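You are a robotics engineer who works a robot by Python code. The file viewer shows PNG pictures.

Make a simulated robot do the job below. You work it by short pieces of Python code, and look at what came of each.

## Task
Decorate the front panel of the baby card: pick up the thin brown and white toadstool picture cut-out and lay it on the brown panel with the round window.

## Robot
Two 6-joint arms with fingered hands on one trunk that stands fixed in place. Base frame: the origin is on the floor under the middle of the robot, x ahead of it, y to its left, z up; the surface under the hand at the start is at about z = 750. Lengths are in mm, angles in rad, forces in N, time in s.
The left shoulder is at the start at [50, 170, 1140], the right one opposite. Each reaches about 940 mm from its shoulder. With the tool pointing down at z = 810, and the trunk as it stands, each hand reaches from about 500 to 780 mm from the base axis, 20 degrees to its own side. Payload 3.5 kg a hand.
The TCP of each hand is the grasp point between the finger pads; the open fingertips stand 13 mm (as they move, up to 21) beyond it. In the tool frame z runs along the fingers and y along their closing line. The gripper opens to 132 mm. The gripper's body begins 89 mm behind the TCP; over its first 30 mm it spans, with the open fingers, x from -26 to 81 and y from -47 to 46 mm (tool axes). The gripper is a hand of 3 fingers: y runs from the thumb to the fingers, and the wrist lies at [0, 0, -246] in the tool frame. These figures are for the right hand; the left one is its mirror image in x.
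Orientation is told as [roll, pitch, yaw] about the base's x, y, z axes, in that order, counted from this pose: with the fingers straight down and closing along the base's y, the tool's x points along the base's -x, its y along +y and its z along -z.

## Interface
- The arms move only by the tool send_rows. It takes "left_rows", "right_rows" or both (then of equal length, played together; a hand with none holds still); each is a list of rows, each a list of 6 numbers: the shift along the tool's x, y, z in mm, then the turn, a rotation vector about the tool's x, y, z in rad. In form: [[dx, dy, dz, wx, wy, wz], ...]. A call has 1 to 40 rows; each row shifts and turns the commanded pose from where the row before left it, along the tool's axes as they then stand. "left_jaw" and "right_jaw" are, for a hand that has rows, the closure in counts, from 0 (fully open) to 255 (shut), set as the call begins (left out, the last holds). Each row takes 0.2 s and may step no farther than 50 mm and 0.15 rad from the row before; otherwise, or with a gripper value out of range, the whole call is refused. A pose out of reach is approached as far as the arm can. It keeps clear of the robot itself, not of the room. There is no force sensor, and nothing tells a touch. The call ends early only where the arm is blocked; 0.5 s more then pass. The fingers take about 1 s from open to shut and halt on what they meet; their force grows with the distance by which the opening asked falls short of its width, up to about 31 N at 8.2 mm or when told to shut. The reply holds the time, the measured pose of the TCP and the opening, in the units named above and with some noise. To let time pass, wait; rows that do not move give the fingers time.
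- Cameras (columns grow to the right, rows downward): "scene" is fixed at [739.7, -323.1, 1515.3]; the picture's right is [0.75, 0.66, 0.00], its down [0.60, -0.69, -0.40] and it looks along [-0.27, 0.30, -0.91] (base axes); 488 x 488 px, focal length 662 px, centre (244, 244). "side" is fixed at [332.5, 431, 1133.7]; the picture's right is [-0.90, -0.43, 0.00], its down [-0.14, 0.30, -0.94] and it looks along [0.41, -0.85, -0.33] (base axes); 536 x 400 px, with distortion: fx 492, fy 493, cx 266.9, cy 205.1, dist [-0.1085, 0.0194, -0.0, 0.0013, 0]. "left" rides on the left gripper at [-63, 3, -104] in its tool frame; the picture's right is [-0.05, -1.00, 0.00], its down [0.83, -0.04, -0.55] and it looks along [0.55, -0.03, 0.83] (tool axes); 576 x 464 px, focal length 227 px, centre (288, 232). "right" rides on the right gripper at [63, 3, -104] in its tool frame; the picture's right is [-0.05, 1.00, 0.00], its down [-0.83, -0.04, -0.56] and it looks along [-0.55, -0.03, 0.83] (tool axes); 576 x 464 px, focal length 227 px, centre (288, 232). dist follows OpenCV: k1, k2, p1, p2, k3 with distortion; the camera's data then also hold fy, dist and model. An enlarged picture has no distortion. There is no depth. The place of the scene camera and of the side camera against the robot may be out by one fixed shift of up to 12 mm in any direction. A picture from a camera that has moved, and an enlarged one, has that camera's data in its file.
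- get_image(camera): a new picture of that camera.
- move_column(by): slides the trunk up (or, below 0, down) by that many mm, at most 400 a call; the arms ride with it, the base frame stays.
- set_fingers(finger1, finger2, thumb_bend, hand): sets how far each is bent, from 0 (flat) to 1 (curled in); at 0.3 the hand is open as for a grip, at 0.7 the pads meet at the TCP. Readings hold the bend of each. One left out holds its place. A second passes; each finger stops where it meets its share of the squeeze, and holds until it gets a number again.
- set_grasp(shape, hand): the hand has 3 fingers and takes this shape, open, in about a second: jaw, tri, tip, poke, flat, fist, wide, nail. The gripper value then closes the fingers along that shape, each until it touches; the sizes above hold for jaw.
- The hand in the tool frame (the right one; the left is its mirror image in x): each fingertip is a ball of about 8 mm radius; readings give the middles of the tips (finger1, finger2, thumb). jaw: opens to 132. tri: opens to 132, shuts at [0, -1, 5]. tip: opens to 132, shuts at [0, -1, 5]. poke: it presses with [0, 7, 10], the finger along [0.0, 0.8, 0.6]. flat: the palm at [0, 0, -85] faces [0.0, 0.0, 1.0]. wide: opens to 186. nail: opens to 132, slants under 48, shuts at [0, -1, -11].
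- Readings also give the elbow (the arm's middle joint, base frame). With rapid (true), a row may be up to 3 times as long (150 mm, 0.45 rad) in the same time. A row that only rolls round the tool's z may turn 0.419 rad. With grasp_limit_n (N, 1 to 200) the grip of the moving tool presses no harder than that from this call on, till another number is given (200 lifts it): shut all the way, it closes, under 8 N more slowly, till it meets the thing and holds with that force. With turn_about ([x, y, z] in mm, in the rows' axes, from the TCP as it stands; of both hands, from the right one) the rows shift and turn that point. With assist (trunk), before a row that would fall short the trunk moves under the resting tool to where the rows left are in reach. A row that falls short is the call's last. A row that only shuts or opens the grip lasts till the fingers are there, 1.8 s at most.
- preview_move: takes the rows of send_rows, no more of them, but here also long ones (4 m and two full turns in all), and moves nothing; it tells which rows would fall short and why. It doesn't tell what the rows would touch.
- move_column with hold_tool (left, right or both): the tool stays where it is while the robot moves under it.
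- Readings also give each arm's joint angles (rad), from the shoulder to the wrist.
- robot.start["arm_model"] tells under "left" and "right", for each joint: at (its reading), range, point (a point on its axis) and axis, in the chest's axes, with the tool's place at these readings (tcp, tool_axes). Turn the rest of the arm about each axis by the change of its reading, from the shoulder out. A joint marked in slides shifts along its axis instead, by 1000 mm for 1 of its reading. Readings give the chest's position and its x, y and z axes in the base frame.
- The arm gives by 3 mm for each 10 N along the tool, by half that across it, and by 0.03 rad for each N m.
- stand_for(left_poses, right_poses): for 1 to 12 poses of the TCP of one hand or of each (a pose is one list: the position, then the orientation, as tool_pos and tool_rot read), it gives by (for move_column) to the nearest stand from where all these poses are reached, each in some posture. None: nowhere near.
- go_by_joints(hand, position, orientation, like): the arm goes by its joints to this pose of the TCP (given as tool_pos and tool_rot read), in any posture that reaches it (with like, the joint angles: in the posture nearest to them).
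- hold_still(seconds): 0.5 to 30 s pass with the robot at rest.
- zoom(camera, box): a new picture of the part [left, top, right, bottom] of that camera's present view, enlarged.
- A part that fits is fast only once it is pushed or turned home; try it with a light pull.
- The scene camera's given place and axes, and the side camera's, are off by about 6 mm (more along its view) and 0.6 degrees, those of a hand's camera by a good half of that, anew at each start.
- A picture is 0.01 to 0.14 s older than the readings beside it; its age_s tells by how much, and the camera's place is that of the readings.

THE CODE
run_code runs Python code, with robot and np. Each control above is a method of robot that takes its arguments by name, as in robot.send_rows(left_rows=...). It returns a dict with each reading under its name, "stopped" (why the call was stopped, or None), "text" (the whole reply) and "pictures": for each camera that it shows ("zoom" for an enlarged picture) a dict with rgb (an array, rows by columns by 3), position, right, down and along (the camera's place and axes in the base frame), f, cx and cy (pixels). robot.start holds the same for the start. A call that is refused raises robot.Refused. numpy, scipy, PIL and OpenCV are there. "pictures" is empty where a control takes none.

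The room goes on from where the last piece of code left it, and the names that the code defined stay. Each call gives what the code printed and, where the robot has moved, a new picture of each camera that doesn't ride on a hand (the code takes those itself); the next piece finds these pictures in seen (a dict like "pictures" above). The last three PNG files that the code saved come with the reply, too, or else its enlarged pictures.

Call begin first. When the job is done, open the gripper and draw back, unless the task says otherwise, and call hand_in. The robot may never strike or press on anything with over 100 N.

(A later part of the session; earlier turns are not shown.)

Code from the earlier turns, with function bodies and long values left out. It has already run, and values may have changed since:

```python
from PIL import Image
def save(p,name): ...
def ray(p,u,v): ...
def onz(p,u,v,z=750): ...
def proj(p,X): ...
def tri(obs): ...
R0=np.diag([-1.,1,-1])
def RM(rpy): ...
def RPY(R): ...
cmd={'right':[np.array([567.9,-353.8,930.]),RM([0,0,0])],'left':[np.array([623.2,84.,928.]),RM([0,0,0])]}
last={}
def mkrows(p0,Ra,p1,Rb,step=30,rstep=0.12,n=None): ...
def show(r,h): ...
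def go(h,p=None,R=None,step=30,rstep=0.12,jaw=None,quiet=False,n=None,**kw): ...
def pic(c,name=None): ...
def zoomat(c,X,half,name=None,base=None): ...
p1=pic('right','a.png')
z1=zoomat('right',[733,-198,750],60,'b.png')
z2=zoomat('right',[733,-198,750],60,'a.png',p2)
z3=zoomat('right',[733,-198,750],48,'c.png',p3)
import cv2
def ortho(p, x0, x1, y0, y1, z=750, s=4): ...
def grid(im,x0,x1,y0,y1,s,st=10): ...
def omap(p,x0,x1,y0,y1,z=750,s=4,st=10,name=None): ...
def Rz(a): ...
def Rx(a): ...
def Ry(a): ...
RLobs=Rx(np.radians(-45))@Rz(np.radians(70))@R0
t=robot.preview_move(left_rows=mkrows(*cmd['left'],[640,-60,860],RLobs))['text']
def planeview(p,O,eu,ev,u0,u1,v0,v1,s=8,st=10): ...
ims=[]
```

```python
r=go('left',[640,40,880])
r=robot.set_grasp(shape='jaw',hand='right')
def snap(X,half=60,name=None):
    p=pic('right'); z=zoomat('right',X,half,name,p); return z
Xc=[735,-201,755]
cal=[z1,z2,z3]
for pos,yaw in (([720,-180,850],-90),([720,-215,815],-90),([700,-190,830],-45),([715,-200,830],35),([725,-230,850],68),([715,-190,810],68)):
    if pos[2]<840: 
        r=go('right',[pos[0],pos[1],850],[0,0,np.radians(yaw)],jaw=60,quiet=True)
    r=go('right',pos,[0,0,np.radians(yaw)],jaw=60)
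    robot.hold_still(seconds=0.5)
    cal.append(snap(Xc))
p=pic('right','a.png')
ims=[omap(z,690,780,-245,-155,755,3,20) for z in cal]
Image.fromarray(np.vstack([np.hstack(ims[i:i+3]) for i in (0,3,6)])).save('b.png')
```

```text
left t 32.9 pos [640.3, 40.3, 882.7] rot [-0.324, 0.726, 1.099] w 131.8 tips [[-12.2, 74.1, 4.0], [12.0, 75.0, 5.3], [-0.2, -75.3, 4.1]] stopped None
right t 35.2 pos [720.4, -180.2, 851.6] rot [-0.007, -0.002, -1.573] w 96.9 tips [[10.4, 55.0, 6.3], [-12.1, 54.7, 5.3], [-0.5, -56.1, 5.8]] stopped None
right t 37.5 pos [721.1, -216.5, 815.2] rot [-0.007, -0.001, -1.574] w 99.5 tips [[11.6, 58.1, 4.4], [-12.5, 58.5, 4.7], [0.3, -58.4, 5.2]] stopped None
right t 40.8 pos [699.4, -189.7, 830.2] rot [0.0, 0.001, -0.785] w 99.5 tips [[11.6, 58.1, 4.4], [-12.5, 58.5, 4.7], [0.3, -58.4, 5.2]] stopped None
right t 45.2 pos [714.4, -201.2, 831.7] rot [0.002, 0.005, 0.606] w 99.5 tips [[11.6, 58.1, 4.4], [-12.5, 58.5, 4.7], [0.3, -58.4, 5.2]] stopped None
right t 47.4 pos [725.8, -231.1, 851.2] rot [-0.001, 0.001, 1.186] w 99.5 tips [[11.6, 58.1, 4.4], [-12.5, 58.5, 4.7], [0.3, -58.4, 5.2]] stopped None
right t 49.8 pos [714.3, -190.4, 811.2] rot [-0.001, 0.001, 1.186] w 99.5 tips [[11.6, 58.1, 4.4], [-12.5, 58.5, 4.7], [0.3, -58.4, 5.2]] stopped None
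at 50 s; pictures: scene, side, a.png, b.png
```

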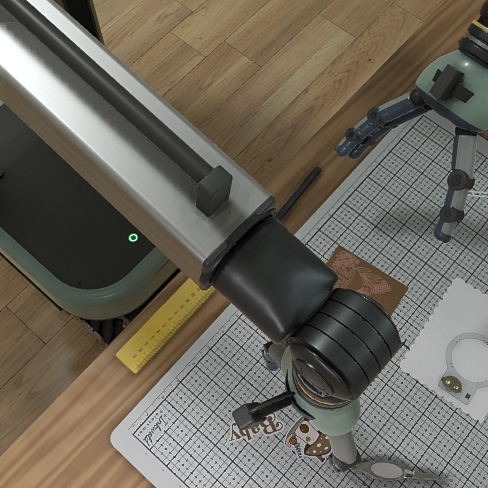

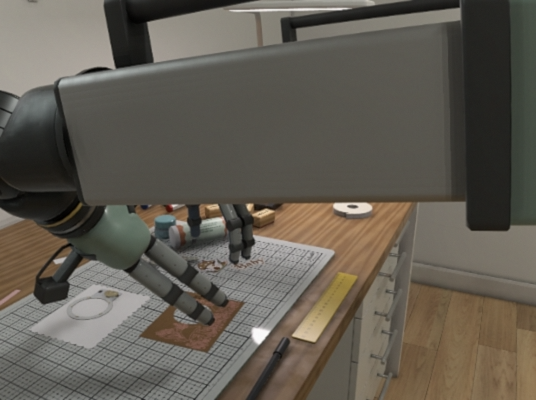

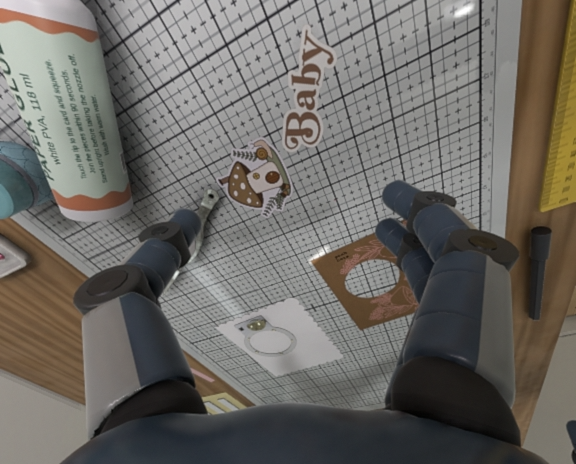

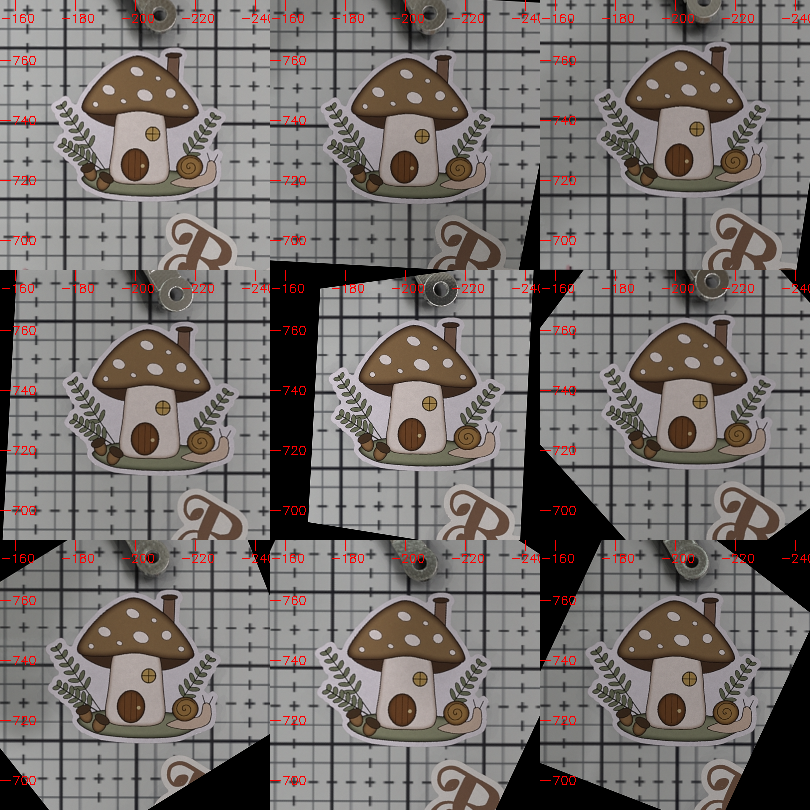

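```python
YAW=np.radians(70)
r=go('right',[690,-165,800],[0,0,YAW],jaw=230)
r=go('left',[660,-10,820])
r=go('right',[690,-165,778])
for zt in (774,772,771,770,769,768,767):
    r=go('right',[690,-165,zt],n=2,quiet=True); print(zt,r['right_tool_pos'],r['right_fingertips'],r['right_bend'],r['right_joint angles'])
p=pic('left','a.png'); z=zoomat('left',[690,-165,760],48,'b.png',p)
```

```text
right t 51.4 pos [689.8, -164.8, 801.1] rot [-0.001, 0.001, 1.221] w 50.8 tips [[11.9, 29.1, 4.9], [-11.2, 29.5, 5.2], [-0.4, -39.6, 4.2]] stopped None
left t 52.7 pos [659.0, -8.6, 820.7] rot [-0.323, 0.726, 1.1] w 131.8 tips [[-12.2, 74.1, 4.0], [12.0, 75.0, 5.3], [-0.2, -75.3, 4.1]] stopped None
right t 53.4 pos [689.9, -165.9, 778.8] rot [-0.001, 0.001, 1.221] w 14.0 tips [[12.1, 14.3, 5.5], [-11.9, 14.3, 4.6], [0.4, -15.9, 4.1]] stopped None
774 [689.8, -165.4, 775.8] [[12.1, 14.3, 5.5], [-11.9, 14.3, 4.6], [0.4, -15.9, 4.1]] [0.66, 0.66, 0.66] [-0.009, 1.391, 0.0, 0.23, -0.002, -1.389, -2.782]
772 [689.7, -163.8, 774.8] [[12.1, 14.3, 5.5], [-11.9, 14.3, 4.6], [0.4, -15.9, 4.1]] [0.66, 0.66, 0.66] [-0.009, 1.388, 0.0, 0.23, -0.002, -1.386, -2.782]
771 [690.5, -163.9, 773.3] [[12.1, 14.3, 5.5], [-11.9, 14.3, 4.6], [0.4, -15.9, 4.1]] [0.66, 0.66, 0.66] [-0.009, 1.386, 0.0, 0.23, -0.002, -1.386, -2.78]
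770 [689.9, -164.8, 772.6] [[12.1, 14.3, 5.5], [-11.9, 14.3, 4.6], [0.4, -15.9, 4.1]] [0.66, 0.66, 0.66] [-0.009, 1.384, 0.0, 0.23, -0.002, -1.382, -2.782]
769 [689.9, -164.1, 771.7] [[12.1, 14.3, 5.5], [-11.9, 14.3, 4.6], [0.4, -15.9, 4.1]] [0.66, 0.66, 0.66] [-0.009, 1.382, 0.0, 0.23, -0.002, -1.382, -2.782]
768 [689.4, -164.7, 771.7] [[12.1, 14.3, 5.5], [-11.9, 14.3, 4.6], [0.4, -15.9, 4.1]] [0.66, 0.66, 0.66] [-0.009, 1.381, 0.0, 0.23, -0.002, -1.381, -2.782]
767 [689.6, -165.0, 771.5] [[12.1, 14.3, 5.5], [-11.9, 14.3, 4.6], [0.4, -15.9, 4.1]] [0.66, 0.66, 0.66] [-0.007, 1.381, 0.0, 0.23, -0.002, -1.379, -2.782]
at 58 s; pictures: scene, side, a.png, b.png
```

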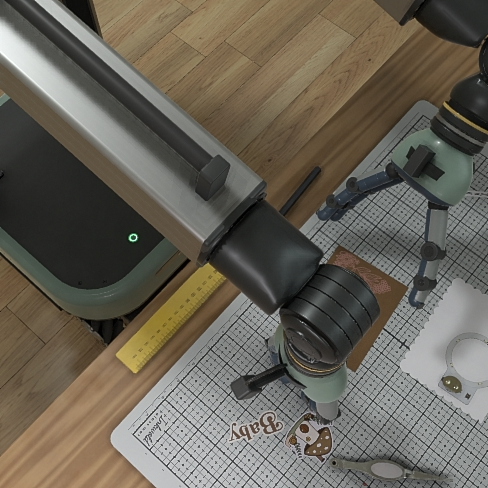

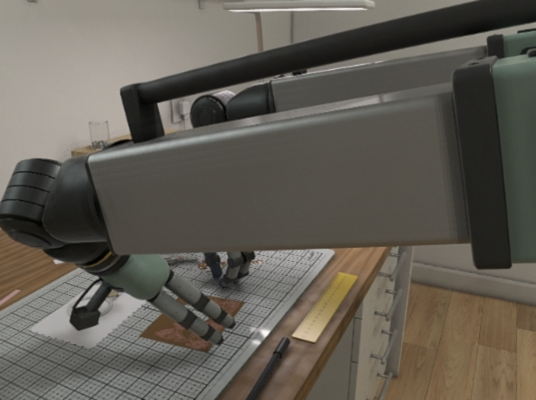

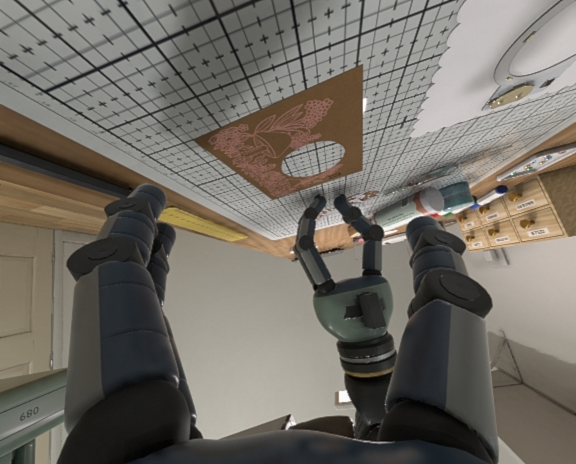

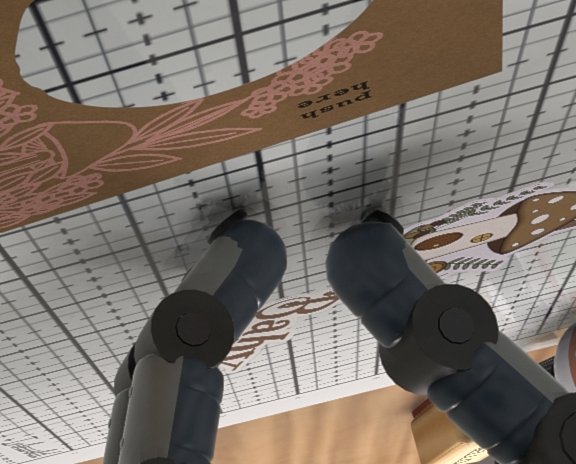

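```python
r=go('right',[690,-175,830],[0,0,YAW])
ims=[]
for sh in ('flat','poke','jaw'):
    r=robot.set_grasp(shape=sh,hand='right'); show(r,'right'); print(r['right_bend'])
    r=robot.hold_still(seconds=0.5)
    z=zoomat('left',[690,-175,865],130)
    R=RM(r['right_tool_rot']);O=np.array(r['right_tool_pos'])
    im=planeview(z,O,R[:,1],R[:,2],-110,110,-110,35,3,20)
    ims.append(np.clip(im.astype(float)*1.4,0,255).astype('u1'))
Image.fromarray(np.vstack(ims)).save('a.png')
```

```text
right t 58.7 pos [688.8, -175.1, 831.2] rot [-0.001, 0.001, 1.221] w 14.0 tips [[12.1, 14.3, 5.5], [-11.9, 14.3, 4.6], [0.4, -15.9, 4.1]] stopped None
right t 59.6 pos [688.8, -175.1, 831.2] rot [-0.001, 0.001, 1.221] w 0.0 tips [[12.7, 23.4, 15.7], [-12.6, 23.2, 15.7], [-0.3, 22.2, 1.8]] stopped None
[0.57, 0.57, 0.16]
right t 61.0 pos [688.8, -175.1, 831.2] rot [-0.001, 0.001, 1.221] w 0.0 tips [[11.5, 15.4, -18.3], [-12.0, 15.1, -17.6], [0.3, 25.3, -12.5]] stopped None
[0.73, 0.73, 1.0]
right t 62.4 pos [688.8, -175.1, 831.1] rot [-0.001, 0.001, 1.221] w 130.1 tips [[12.0, 68.9, 6.2], [-11.4, 69.5, 6.3], [-0.3, -71.4, 5.9]] stopped None
[0.33, 0.33, 0.3]
at 63 s; pictures: scene, side, a.png
```

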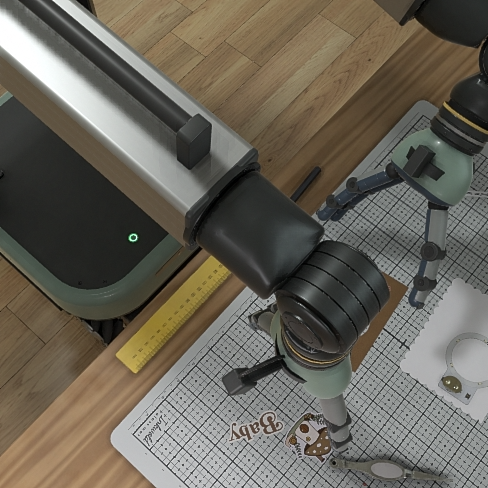

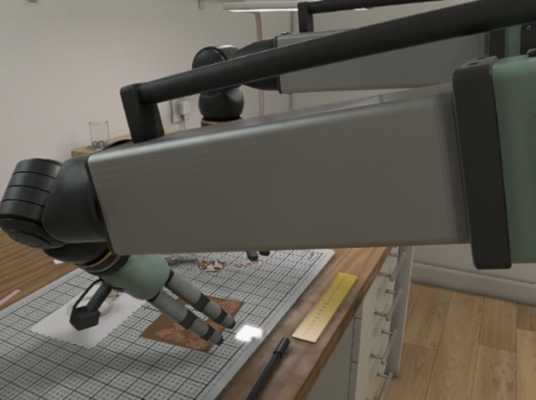

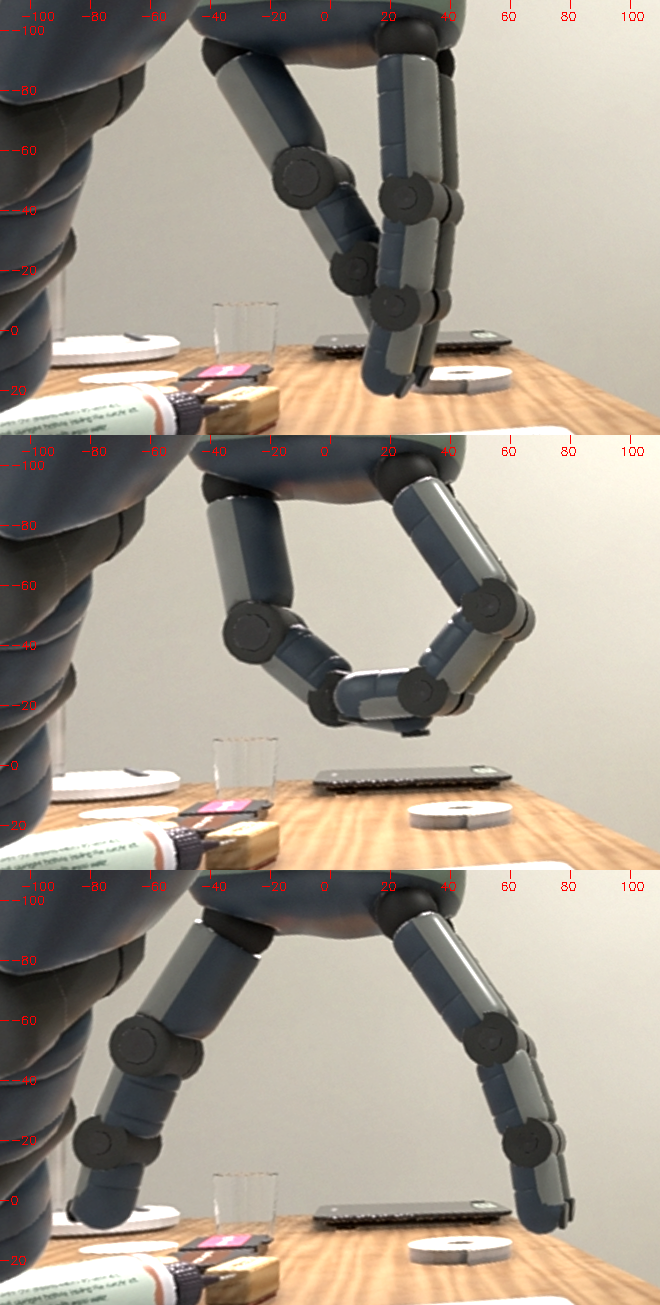

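```python
r=go('left',[660,20,830])
r=go('right',[700,-190,850],[0,0,0])
r=robot.set_grasp(shape='flat',hand='right'); r=robot.hold_still(seconds=1); show(r,'right')
PAD=np.mean(np.array(r['right_fingertips'])[:2],0); print(PAD)
def padpose(x,y,z,yaw=0,tilt=20):
    R=Rz(np.radians(yaw))@Rx(np.radians(tilt))@R0
    return np.array([x,y,z])-R@PAD,R
def tipsb(r,h='right'):
    R=RM(r[h+'_tool_rot']); return (np.array(r[h+'_tool_pos'])+np.array(r[h+'_fingertips'])@R.T).round(1)
print(robot.preview_move(right_rows=mkrows(*cmd['right'],*padpose(737,-201,800)))['text'])
r=go('right',*padpose(737,-201,800)); print(tipsb(r))
r=go('right',*padpose(737,-201,772),step=15); print(tipsb(r))
p=pic('right','a.png'); z=zoomat('right',[737,-201,757],60,'b.png',p)
z=zoomat('left',[737,-201,765],48,'c.png')
```

```text
left t 63.8 pos [660.2, 19.0, 831.0] rot [-0.324, 0.728, 1.099] w 131.8 tips [[-12.2, 74.1, 4.0], [12.0, 75.0, 5.3], [-0.2, -75.3, 4.1]] stopped None
right t 66.5 pos [701.2, -189.7, 851.5] rot [0.002, 0.004, 0.001] w 131.8 tips [[12.1, 72.7, 5.2], [-11.7, 73.2, 5.6], [-0.5, -75.4, 4.0]] stopped None
right t 68.4 pos [701.2, -189.6, 851.4] rot [0.002, 0.004, 0.003] w 0.1 tips [[11.7, 22.4, 15.8], [-11.5, 23.0, 16.2], [0.0, 19.5, 2.8]] stopped None
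[ 0.1 22.7 16. ]
right hand would fall short: row 3 (row 3: joint 3 at its end (1 is at the shoulder); short by 12.0 mm and 0.052 rad; no clear posture reaches the last pose from here; it does with the tool turned by [0.0, -0.244, -0.087] rad about the base axes; with assist the robot looks for a place from which the rows are in reach)
right fingertips at the last pose, as now bent (base frame): [[725.0, -201.0, 802.0], [749.0, -201.0, 802.0], [737.0, -208.0, 813.0]]
right t 69.7 pos [729.0, -223.1, 815.7] rot [0.307, -0.002, 0.003] w 0.1 tips [[12.1, 23.7, 16.2], [-11.8, 24.5, 16.8], [0.0, 19.5, 2.8]] stopped None
[[ 716.8 -195.6  807.4]
 [ 740.7 -194.6  807.1]
 [ 728.9 -203.7  818.9]]
right t 70.5 pos [728.5, -223.2, 801.5] rot [0.305, -0.002, 0.003] w 0.1 tips [[12.1, 23.7, 16.2], [-11.8, 24.5, 16.8], [0.2, 21.0, 2.2]] stopped None
[[ 716.3 -195.8  793.1]
 [ 740.2 -194.8  792.9]
 [ 728.2 -202.5  805.7]]
at 71 s; pictures: scene, side, a.png, b.png, c.png
```

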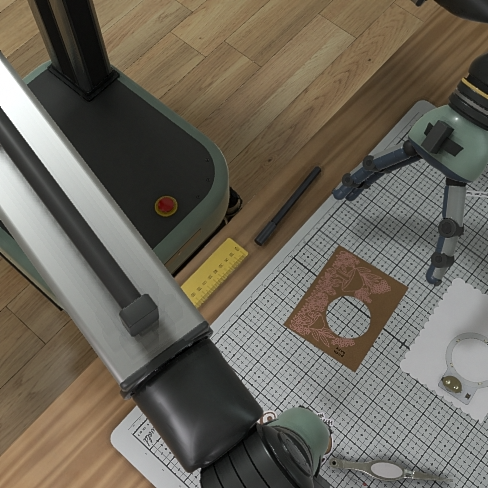

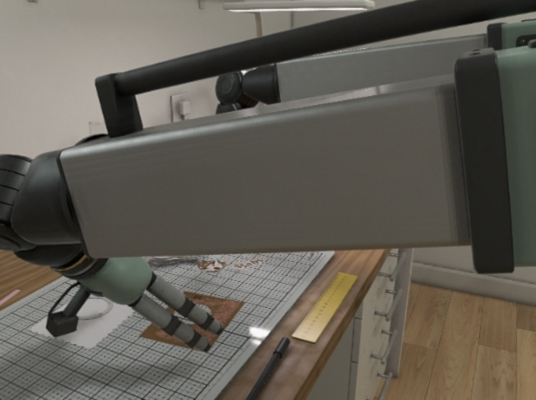

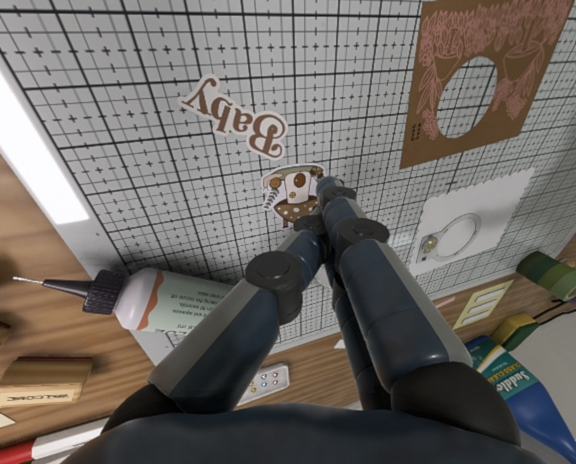

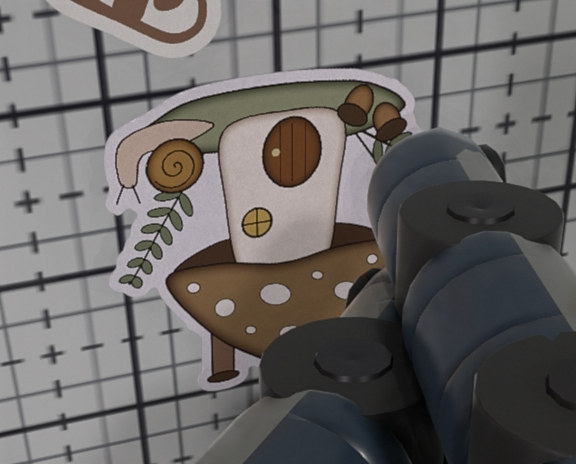

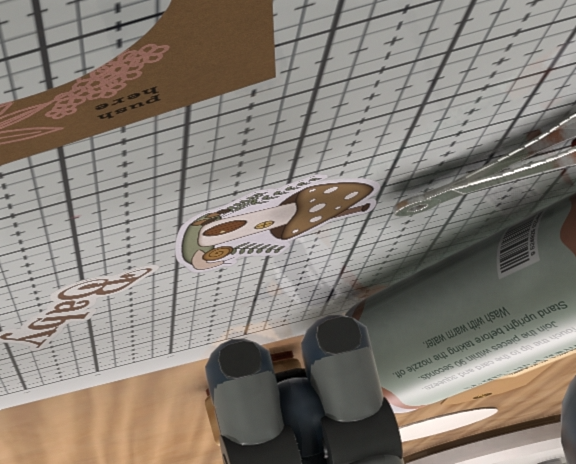

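```python
print(last['text'][:600])
print(robot.preview_move(right_rows=[[0,0,0,0,0,0]])['text'])
def sync(h,r=None):
    r=r or robot.hold_still(seconds=0.5)
    cmd[h]=[np.array(r[h+'_tool_pos']),RM(r[h+'_tool_rot'])]; return r
def ok(h,p,R):
    R=np.array(R,float)
    if R.shape==(3,):R=RM(R)
    t=robot.preview_move(**{h+'_rows':mkrows(*cmd[h],p,R)})['text']
    if 'every row' not in t: print(t); raise Exception('reach')
    return p,R
r=sync('right'); print(tipsb(r))
r=go('right',*ok('right',*padpose(725,-201,795,-30))); print(tipsb(r))
r=go('right',*ok('right',*padpose(737,-201,785,-30))); print(tipsb(r), r['right_joint angles'])
print(cmd['right'][0],RPY(cmd['right'][1]))
```

```text
time: 70.5
left_tool_pos: [660.4, 19.0, 831.0]
left_tool_rot: [-0.325, 0.725, 1.1]
left_grip_width: 131.8
left_shape: jaw
left_bend: [0.3, 0.3, 0.3]
left_fingertips: [[-12.2, 74.1, 4.0], [12.0, 75.0, 5.3], [-0.2, -75.3, 4.1]]
left_joint angles: [0.038, 1.356, 0.0, 0.204, 0.789, -1.447, 2.615]
left_elbow: [559.6, 189.8, 1028.1]
right_tool_pos: [728.5, -223.2, 801.5]
right_tool_rot: [0.305, -0.002, 0.003]
right_grip_width: 0.1
right_shape: flat
right_bend: [0.55, 0.55, 0.16]
right_fingertips: [[12.1, 23.7, 16.2], [-11.8, 24.5, 16.8], [0.2, 21.0, 2.2]]
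right_joint angles: [0.187, 1.424, 0.0, 0.27
every row is in reach
right fingertips at the last pose, as now bent (base frame): [[717.0, -195.0, 793.0], [741.0, -196.0, 793.0], [729.0, -203.0, 806.0]]
[[ 716.4 -195.7  793. ]
 [ 740.3 -194.8  792.8]
 [ 728.3 -202.5  805.6]]
right t 72.6 pos [711.7, -224.4, 800.9] rot [0.351, -0.003, -0.528] w 0.1 tips [[12.1, 23.7, 16.2], [-11.8, 24.5, 16.8], [0.2, 21.0, 2.2]] stopped None
[[ 715.3 -194.3  793.8]
 [ 736.4 -205.5  793.6]
 [ 721.8 -206.6  806.1]]
right t 73.2 pos [723.9, -224.1, 792.4] rot [0.351, -0.001, -0.526] w 0.1 tips [[12.1, 23.7, 16.2], [-11.8, 24.5, 16.8], [0.2, 21.0, 2.2]] stopped None
[[ 727.4 -194.   785.3]
 [ 748.6 -205.1  785.1]
 [ 734.  -206.3  797.6]] [0.199, 1.393, 0.0, 0.234, 0.344, -1.292, -1.323]
[ 723.68493015 -224.26237749  792.27122468] [ 3.49065850e-01  2.22044605e-16 -5.23598776e-01]
at 73 s; pictures: scene, side
```

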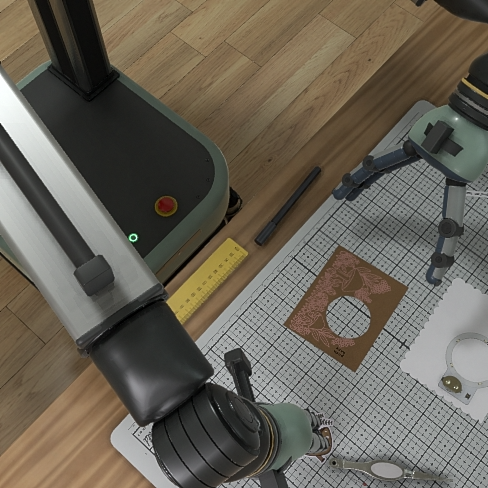

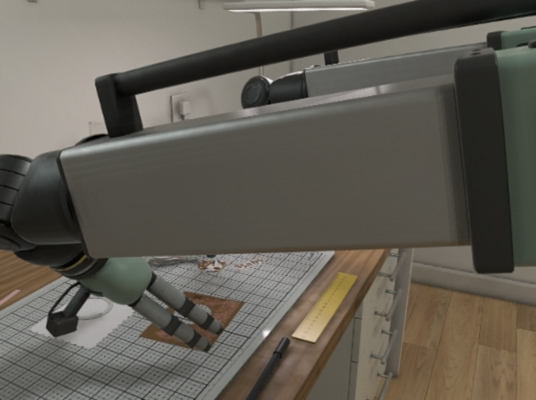

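```python
PAD=np.array([0.1,24.1,16.5])
r=go('right',*padpose(737,-201,770,-30),step=8); print(tipsb(r))
for zt in (768,766.5,765.5,764.5,763.5):
    r=go('right',*padpose(737,-201,zt,-30),n=2,quiet=True); print(zt,tipsb(r)[:2].tolist(),r['right_fingertips'][:2],r['right_joint angles'][1])
p=pic('right','a.png'); z=zoomat('right',[737,-201,757],60,'b.png',p)
z=zoomat('left',[737,-201,765],48,'c.png')
```

```text
right t 74.1 pos [722.5, -226.2, 778.8] rot [0.351, -0.003, -0.526] w 0.1 tips [[12.1, 23.7, 16.2], [-11.8, 24.5, 16.8], [0.2, 21.0, 2.2]] stopped None
[[ 726.  -196.1  771.7]
 [ 747.2 -207.2  771.5]
 [ 732.6 -208.4  784. ]]
768 [[725.4, -196.1, 768.4], [746.6, -207.2, 768.2]] [[12.1, 23.7, 16.2], [-11.8, 24.5, 16.8]] 1.368
766.5 [[727.0, -195.1, 767.0], [748.2, -206.2, 766.8]] [[12.1, 23.7, 16.2], [-11.8, 24.5, 16.8]] 1.365
765.5 [[726.3, -197.1, 765.4], [747.5, -208.2, 765.2]] [[12.1, 23.7, 16.2], [-11.8, 24.5, 16.8]] 1.363
764.5 [[726.2, -195.9, 764.6], [747.4, -207.0, 764.4]] [[12.1, 23.7, 16.2], [-11.8, 24.5, 16.8]] 1.363
763.5 [[726.7, -195.2, 763.8], [747.9, -206.3, 763.6]] [[12.1, 23.7, 16.2], [-11.8, 24.5, 16.8]] 1.361
at 77 s; pictures: scene, side, a.png, b.png, c.png
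```

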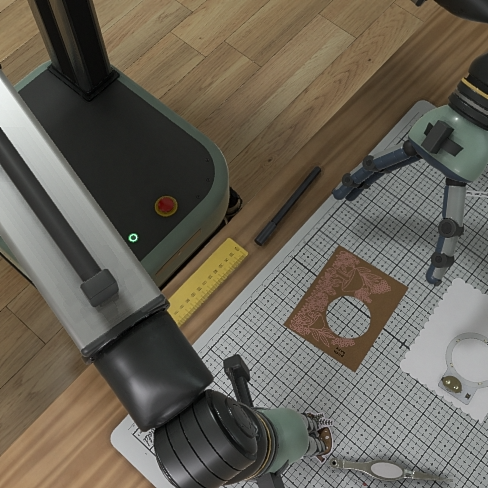

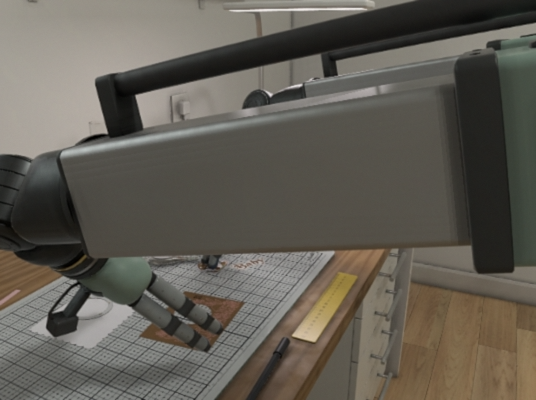

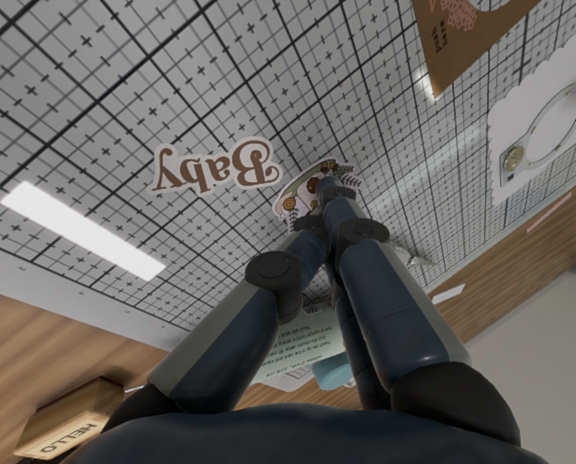

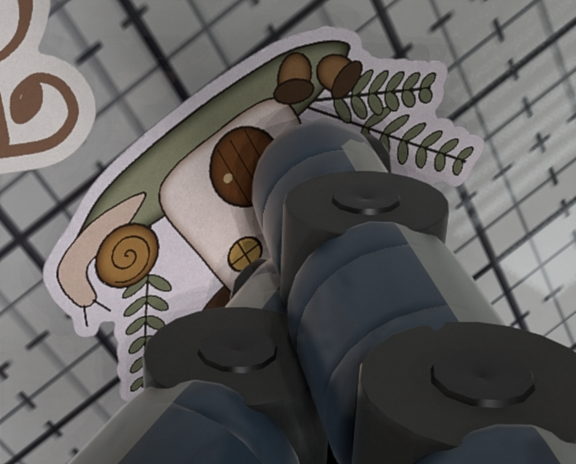

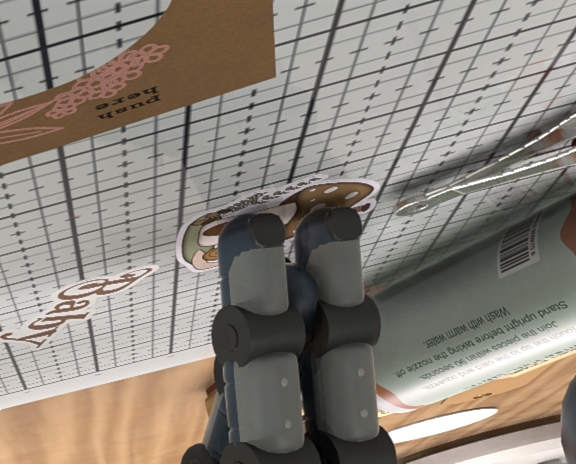

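```python
for zt in (762.5,761.5):
    r=go('right',*padpose(737,-201,zt,-30),n=2,quiet=True); print(zt,tipsb(r)[:2].tolist(),r['right_fingertips'][:2],r['right_joint angles'][1],r['right_tool_rot'])
z=zoomat('left',[737,-201,765],48,'c.png')
```

```text
762.5 [[727.4, -196.7, 762.2], [748.6, -207.8, 762.0]] [[12.1, 23.7, 16.2], [-11.8, 24.5, 16.8]] 1.36 [0.351, -0.003, -0.526]
761.5 [[727.4, -196.8, 762.2], [748.6, -207.9, 761.9]] [[12.1, 23.7, 16.2], [-11.8, 24.5, 16.8]] 1.36 [0.353, -0.003, -0.526]
at 79 s; pictures: scene, side, c.png
```

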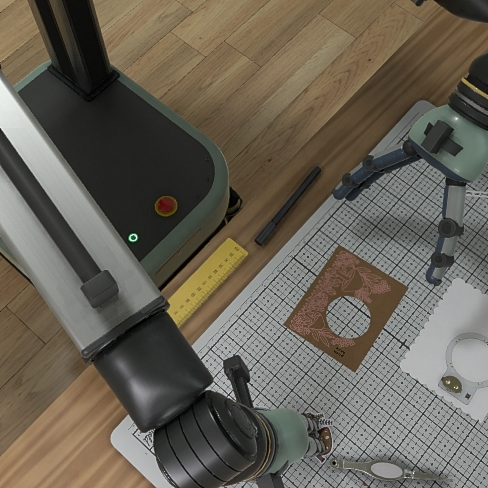

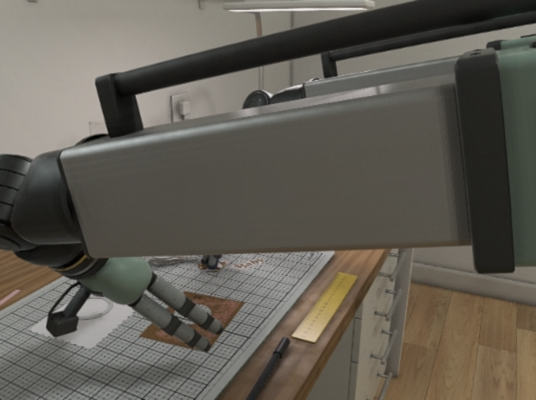

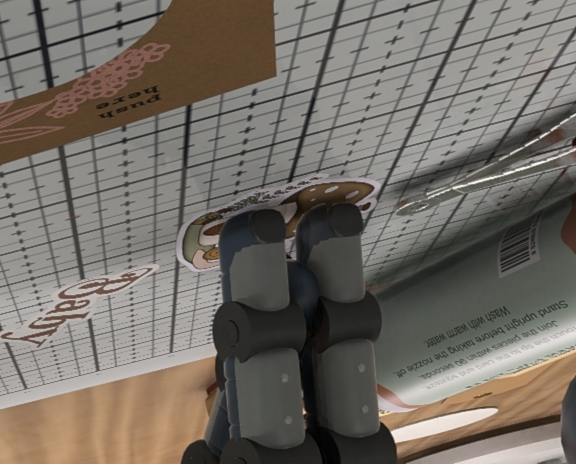

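```python
r=go('right',*padpose(737,-201,760.5,-30),n=2,quiet=True); print(tipsb(r)[:2].tolist(),r['right_fingertips'][:2],r['right_joint angles'][1],r['right_tool_rot'])
r=go('right',*padpose(736,-191,760.5,-30),step=2.5); print(tipsb(r)[:2].tolist())
p=pic('right'); z=zoomat('right',[737,-195,757],70,'b.png',p)
omap(p,660,790,-260,-130,755,5,10,'a.png')
z=zoomat('left',[737,-201,765],48,'c.png')
```

```text
[[728.3, -197.5, 762.6], [749.5, -208.6, 762.3]] [[12.1, 23.7, 16.2], [-11.8, 24.5, 16.8]] 1.358 [0.353, -0.003, -0.526]
right t 81.1 pos [723.8, -216.9, 770.2] rot [0.36, -0.004, -0.527] w 0.1 tips [[12.2, 20.0, 16.4], [-11.8, 20.5, 16.3], [0.2, 21.0, 2.2]] stopped None
[[725.6, -189.6, 761.8], [746.6, -201.3, 762.2]]
at 81 s; pictures: scene, side, b.png, a.png, c.png
```

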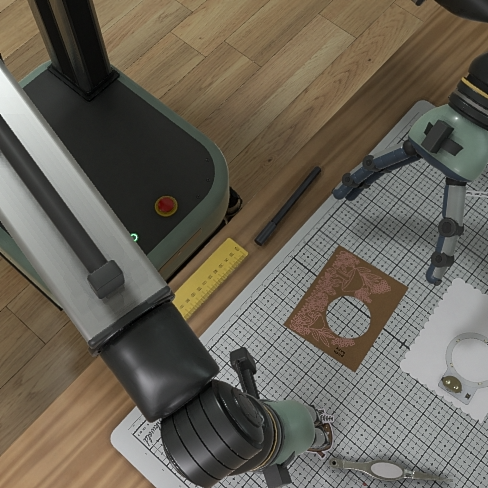

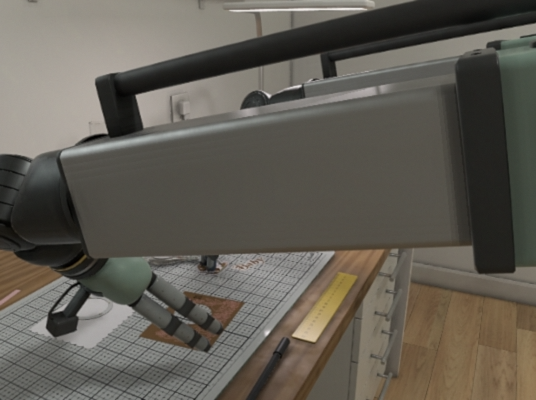

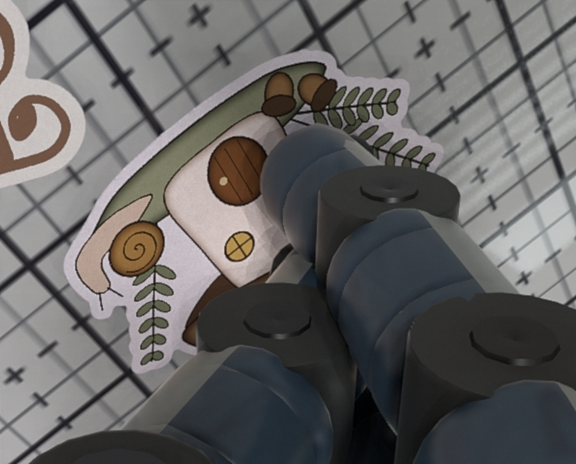

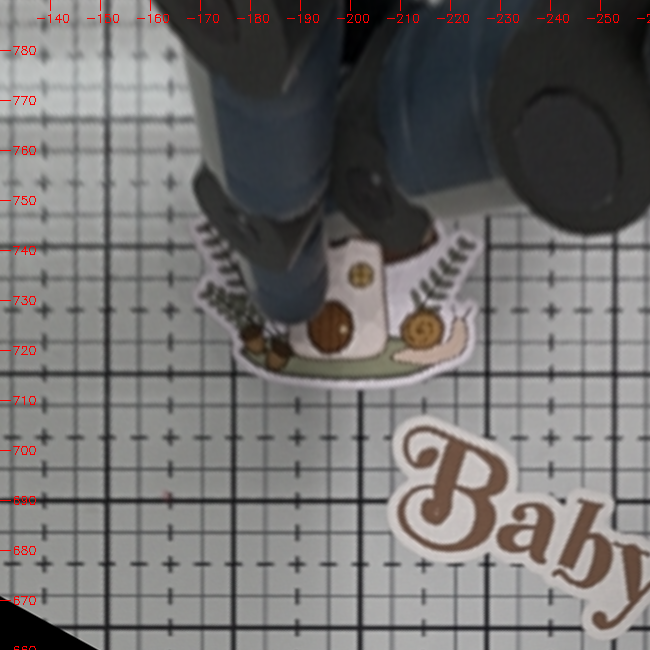

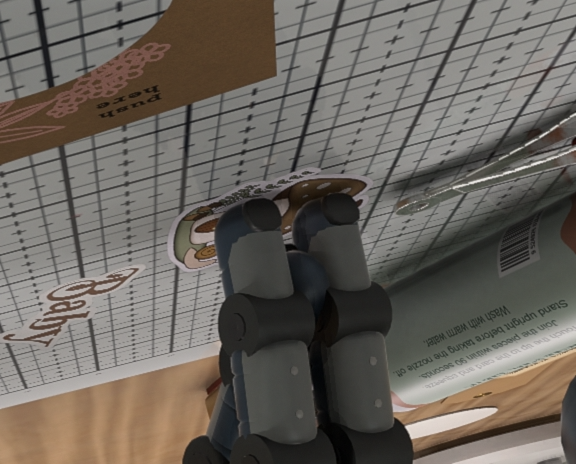

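```python
r=go('right',*padpose(734,-173,761,-30),step=3); print(tipsb(r)[:2].tolist())
p=pic('right'); 
omap(p,660,790,-250,-110,755,5,10,'a.png')
z=zoomat('left',[730,-180,765],55,'c.png')
```

```text
right t 83.2 pos [721.6, -200.3, 773.1] rot [0.357, -0.007, -0.527] w 126.0 tips [[11.7, 7.3, 14.2], [-11.7, 7.4, 14.0], [0.4, 15.9, 4.8]] stopped None
[[717.5, -184.3, 762.3], [737.7, -196.0, 762.7]]
at 83 s; pictures: scene, side, a.png, c.png
```

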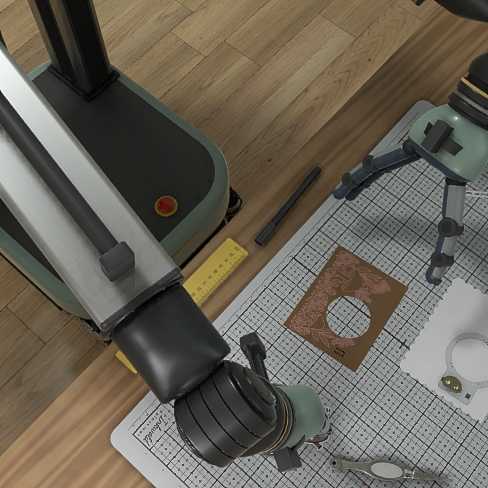

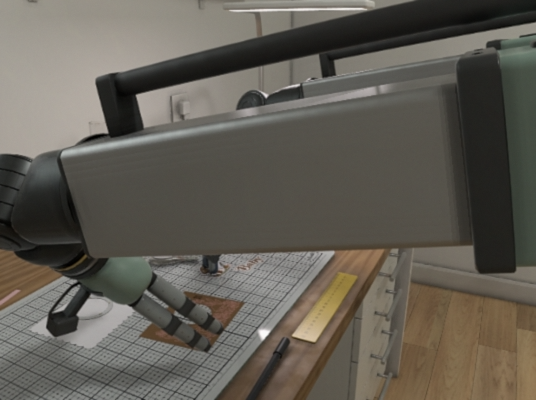

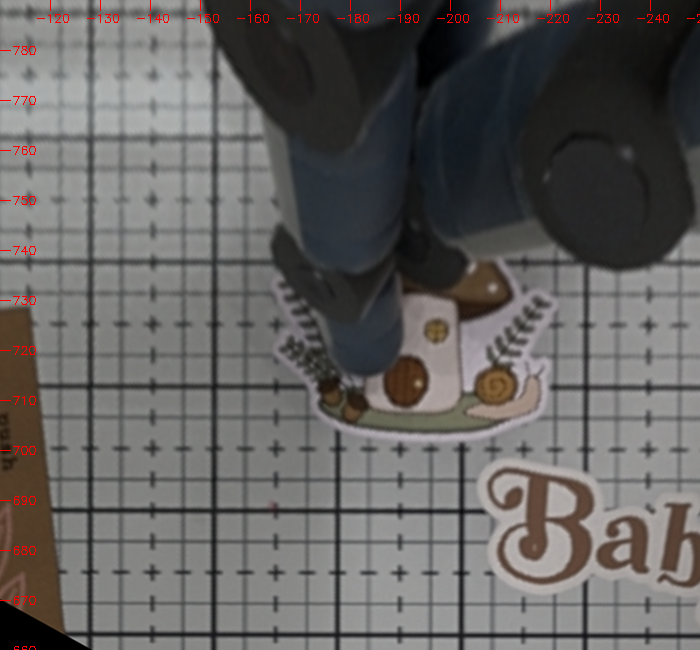

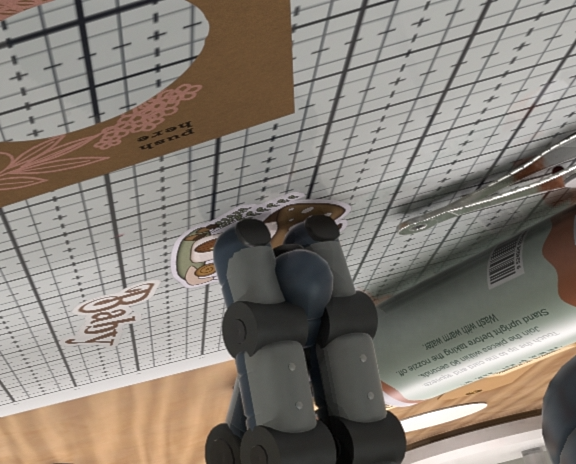

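```python
r=go('right',*padpose(734,-173,772,-30),step=1.5); print(tipsb(r)[:2].tolist())
r=go('right',*padpose(720,-180,810,-30),step=15)
r=robot.set_grasp(shape='jaw',hand='right')
r=go('right',*ok('right',[690,-195,825],[0,0,0]))
robot.hold_still(seconds=0.5)
p=pic('right'); z=zoomat('right',[705,-205,755],100,None,p)
omap(z,640,790,-280,-130,755,5,10,'a.png'); omap(p1,640,790,-280,-130,755,5,10,'b.png');
```

```text
right t 85.5 pos [720.1, -197.4, 780.2] rot [0.35, -0.003, -0.526] w 0.0 tips [[11.7, 17.1, 16.0], [-12.3, 16.7, 14.5], [-0.5, 20.9, 1.4]] stopped None
[[720.8, -172.9, 771.0], [741.1, -185.7, 772.3]]
right t 86.8 pos [705.4, -204.4, 816.2] rot [0.35, -0.003, -0.526] w 0.0 tips [[12.3, 17.2, 15.1], [-12.3, 16.7, 14.5], [0.0, 21.5, 1.6]] stopped None
right t 89.5 pos [690.5, -195.8, 825.3] rot [-0.003, -0.005, -0.002] w 131.6 tips [[11.9, 73.5, 5.0], [-11.5, 73.6, 4.8], [0.0, -74.1, 4.0]] stopped None
at 90 s; pictures: scene, side, a.png, b.png
```

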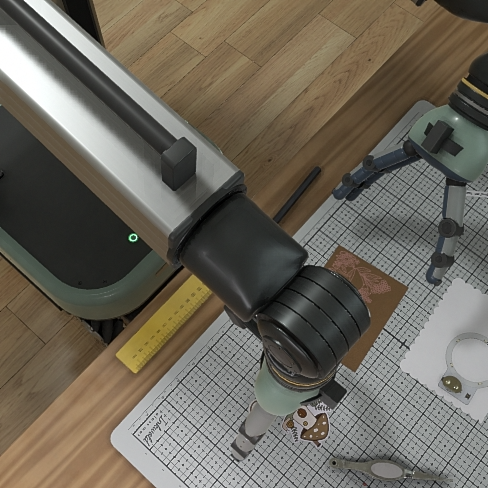

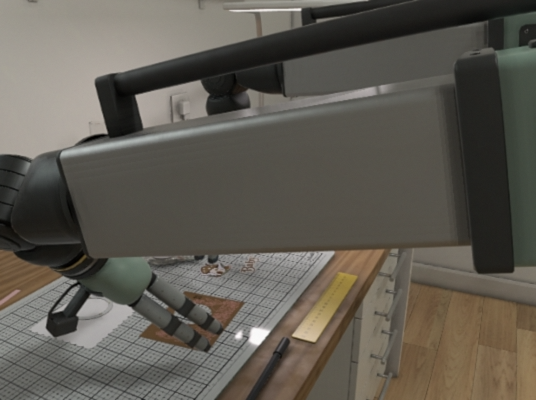

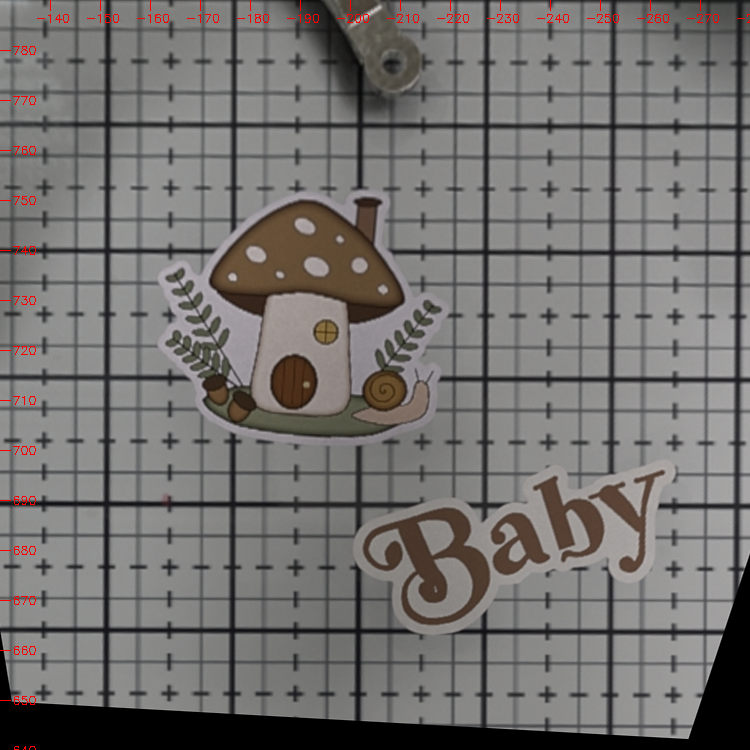

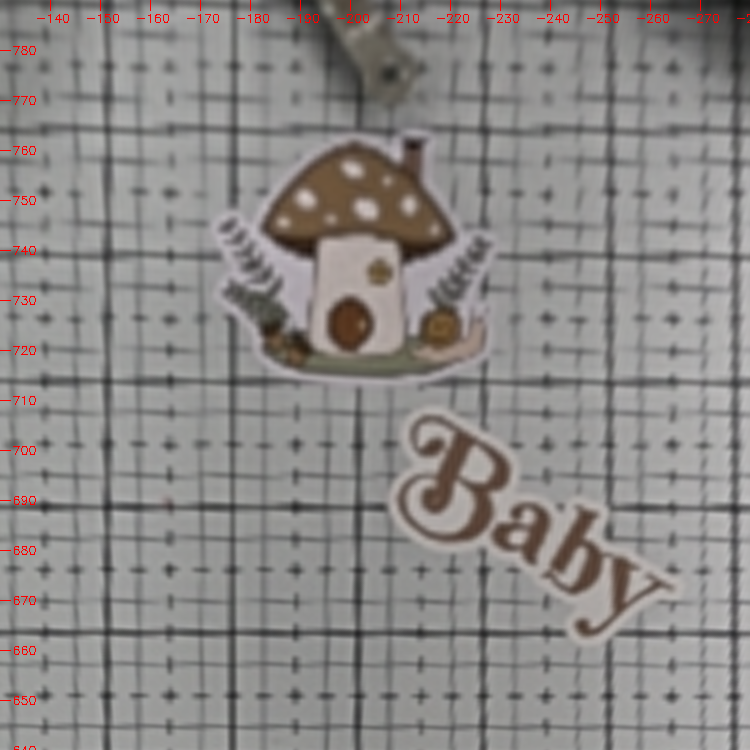

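```python
zA=z
robot.hold_still(seconds=4)
p=pic('right'); z=zoomat('right',[705,-205,755],100,None,p)
a=omap(zA,640,790,-280,-130,755,3,20); b=omap(z,640,790,-280,-130,755,3,20)
Image.fromarray(np.hstack([a,b])).save('a.png')
a=omap(p1,560,880,-330,40,755,2,50); b=omap(p,560,880,-330,40,755,2,50)
Image.fromarray(np.hstack([a,b])).save('b.png')
```

```text
at 94 s; pictures: scene, side, a.png, b.png
```

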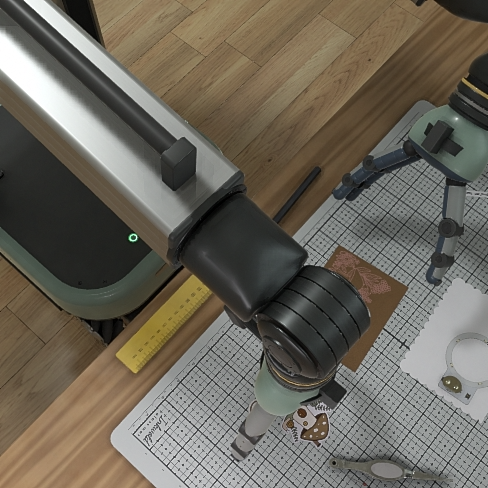

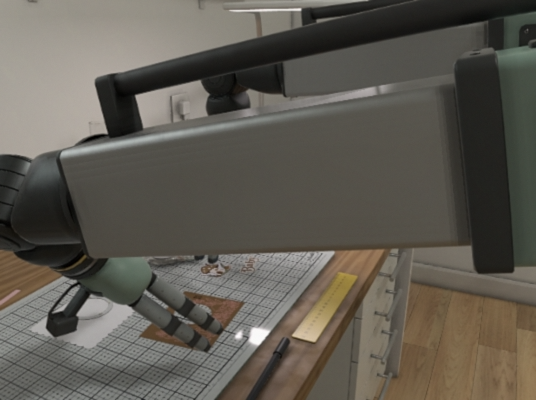

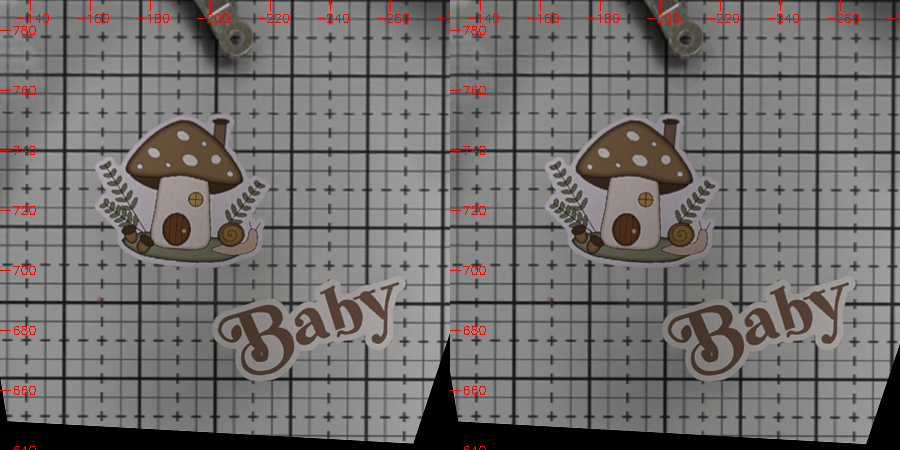

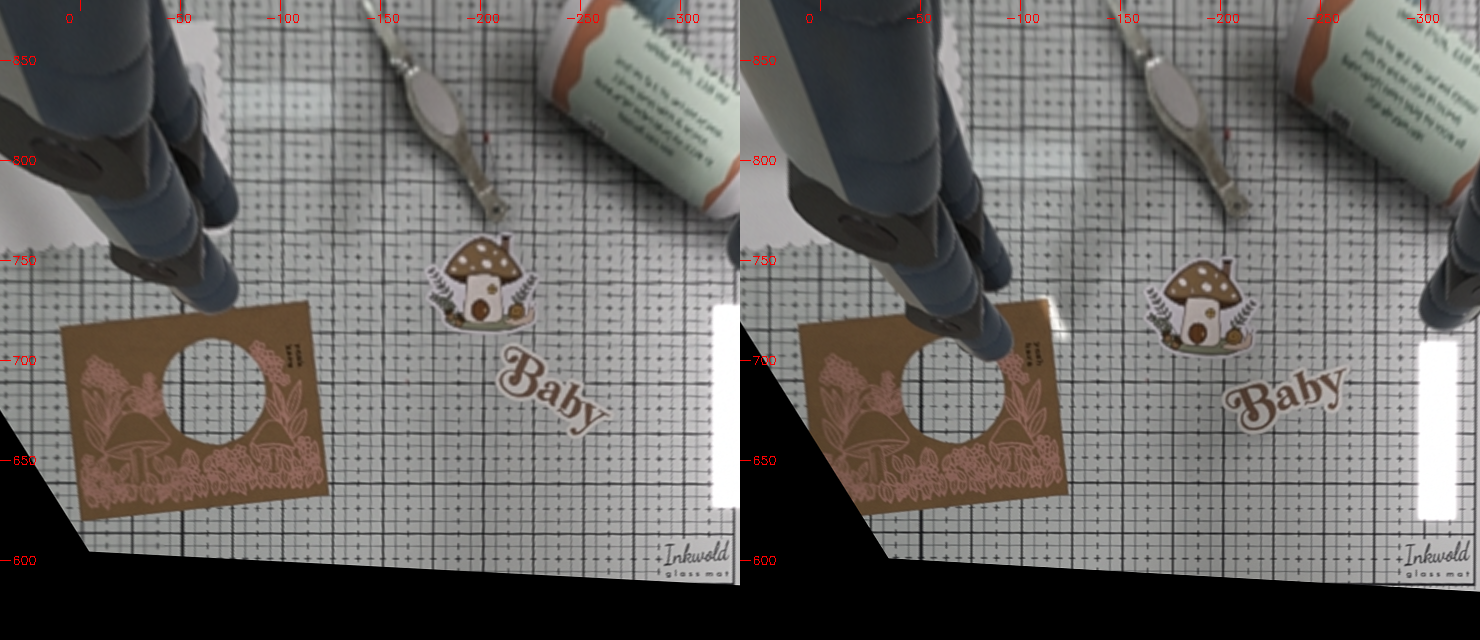

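```python
r=go('left',[660,50,850])
r=robot.set_grasp(shape='nail',hand='right')
r=go('right',*ok('right',[727,-190,790],[0,0,np.radians(-2)]),jaw=148)
r=go('right',n=5)
r=go('right',[727,-190,768],step=8); print(tipsb(r), r['right_joint angles'])
robot.hold_still(seconds=0.5)
p=pic('right'); z=zoomat('right',[727,-190,757],100,'b.png',p)
omap(z,680,780,-250,-130,755.5,7,10,'a.png');
```

```text
left t 94.9 pos [659.6, 50.9, 851.2] rot [-0.324, 0.727, 1.101] w 131.8 tips [[-12.2, 74.1, 4.0], [12.0, 75.0, 5.3], [-0.2, -75.3, 4.1]] stopped None
right t 96.9 pos [727.3, -190.8, 789.3] rot [-0.004, -0.001, -0.037] w 80.0 tips [[11.9, 40.9, 1.9], [-12.0, 41.7, 2.9], [0.0, -53.0, 3.4]] stopped None
right t 98.1 pos [727.5, -190.4, 789.3] rot [-0.004, -0.001, -0.037] w 55.7 tips [[11.4, 35.1, -6.3], [-11.0, 35.3, -5.6], [0.0, -36.5, -7.1]] stopped None
right t 99.2 pos [727.0, -191.3, 769.1] rot [-0.004, -0.001, -0.037] w 55.7 tips [[12.4, 35.9, -6.2], [-11.0, 35.3, -5.6], [0.0, -36.5, -7.1]] stopped None
[[ 715.9 -154.9  775.1]
 [ 739.3 -156.4  774.6]
 [ 725.6 -227.7  776.3]] [0.03, 1.389, 0.0, 0.267, -0.003, -1.388, -1.564]
at 100 s; pictures: scene, side, b.png, a.png
```

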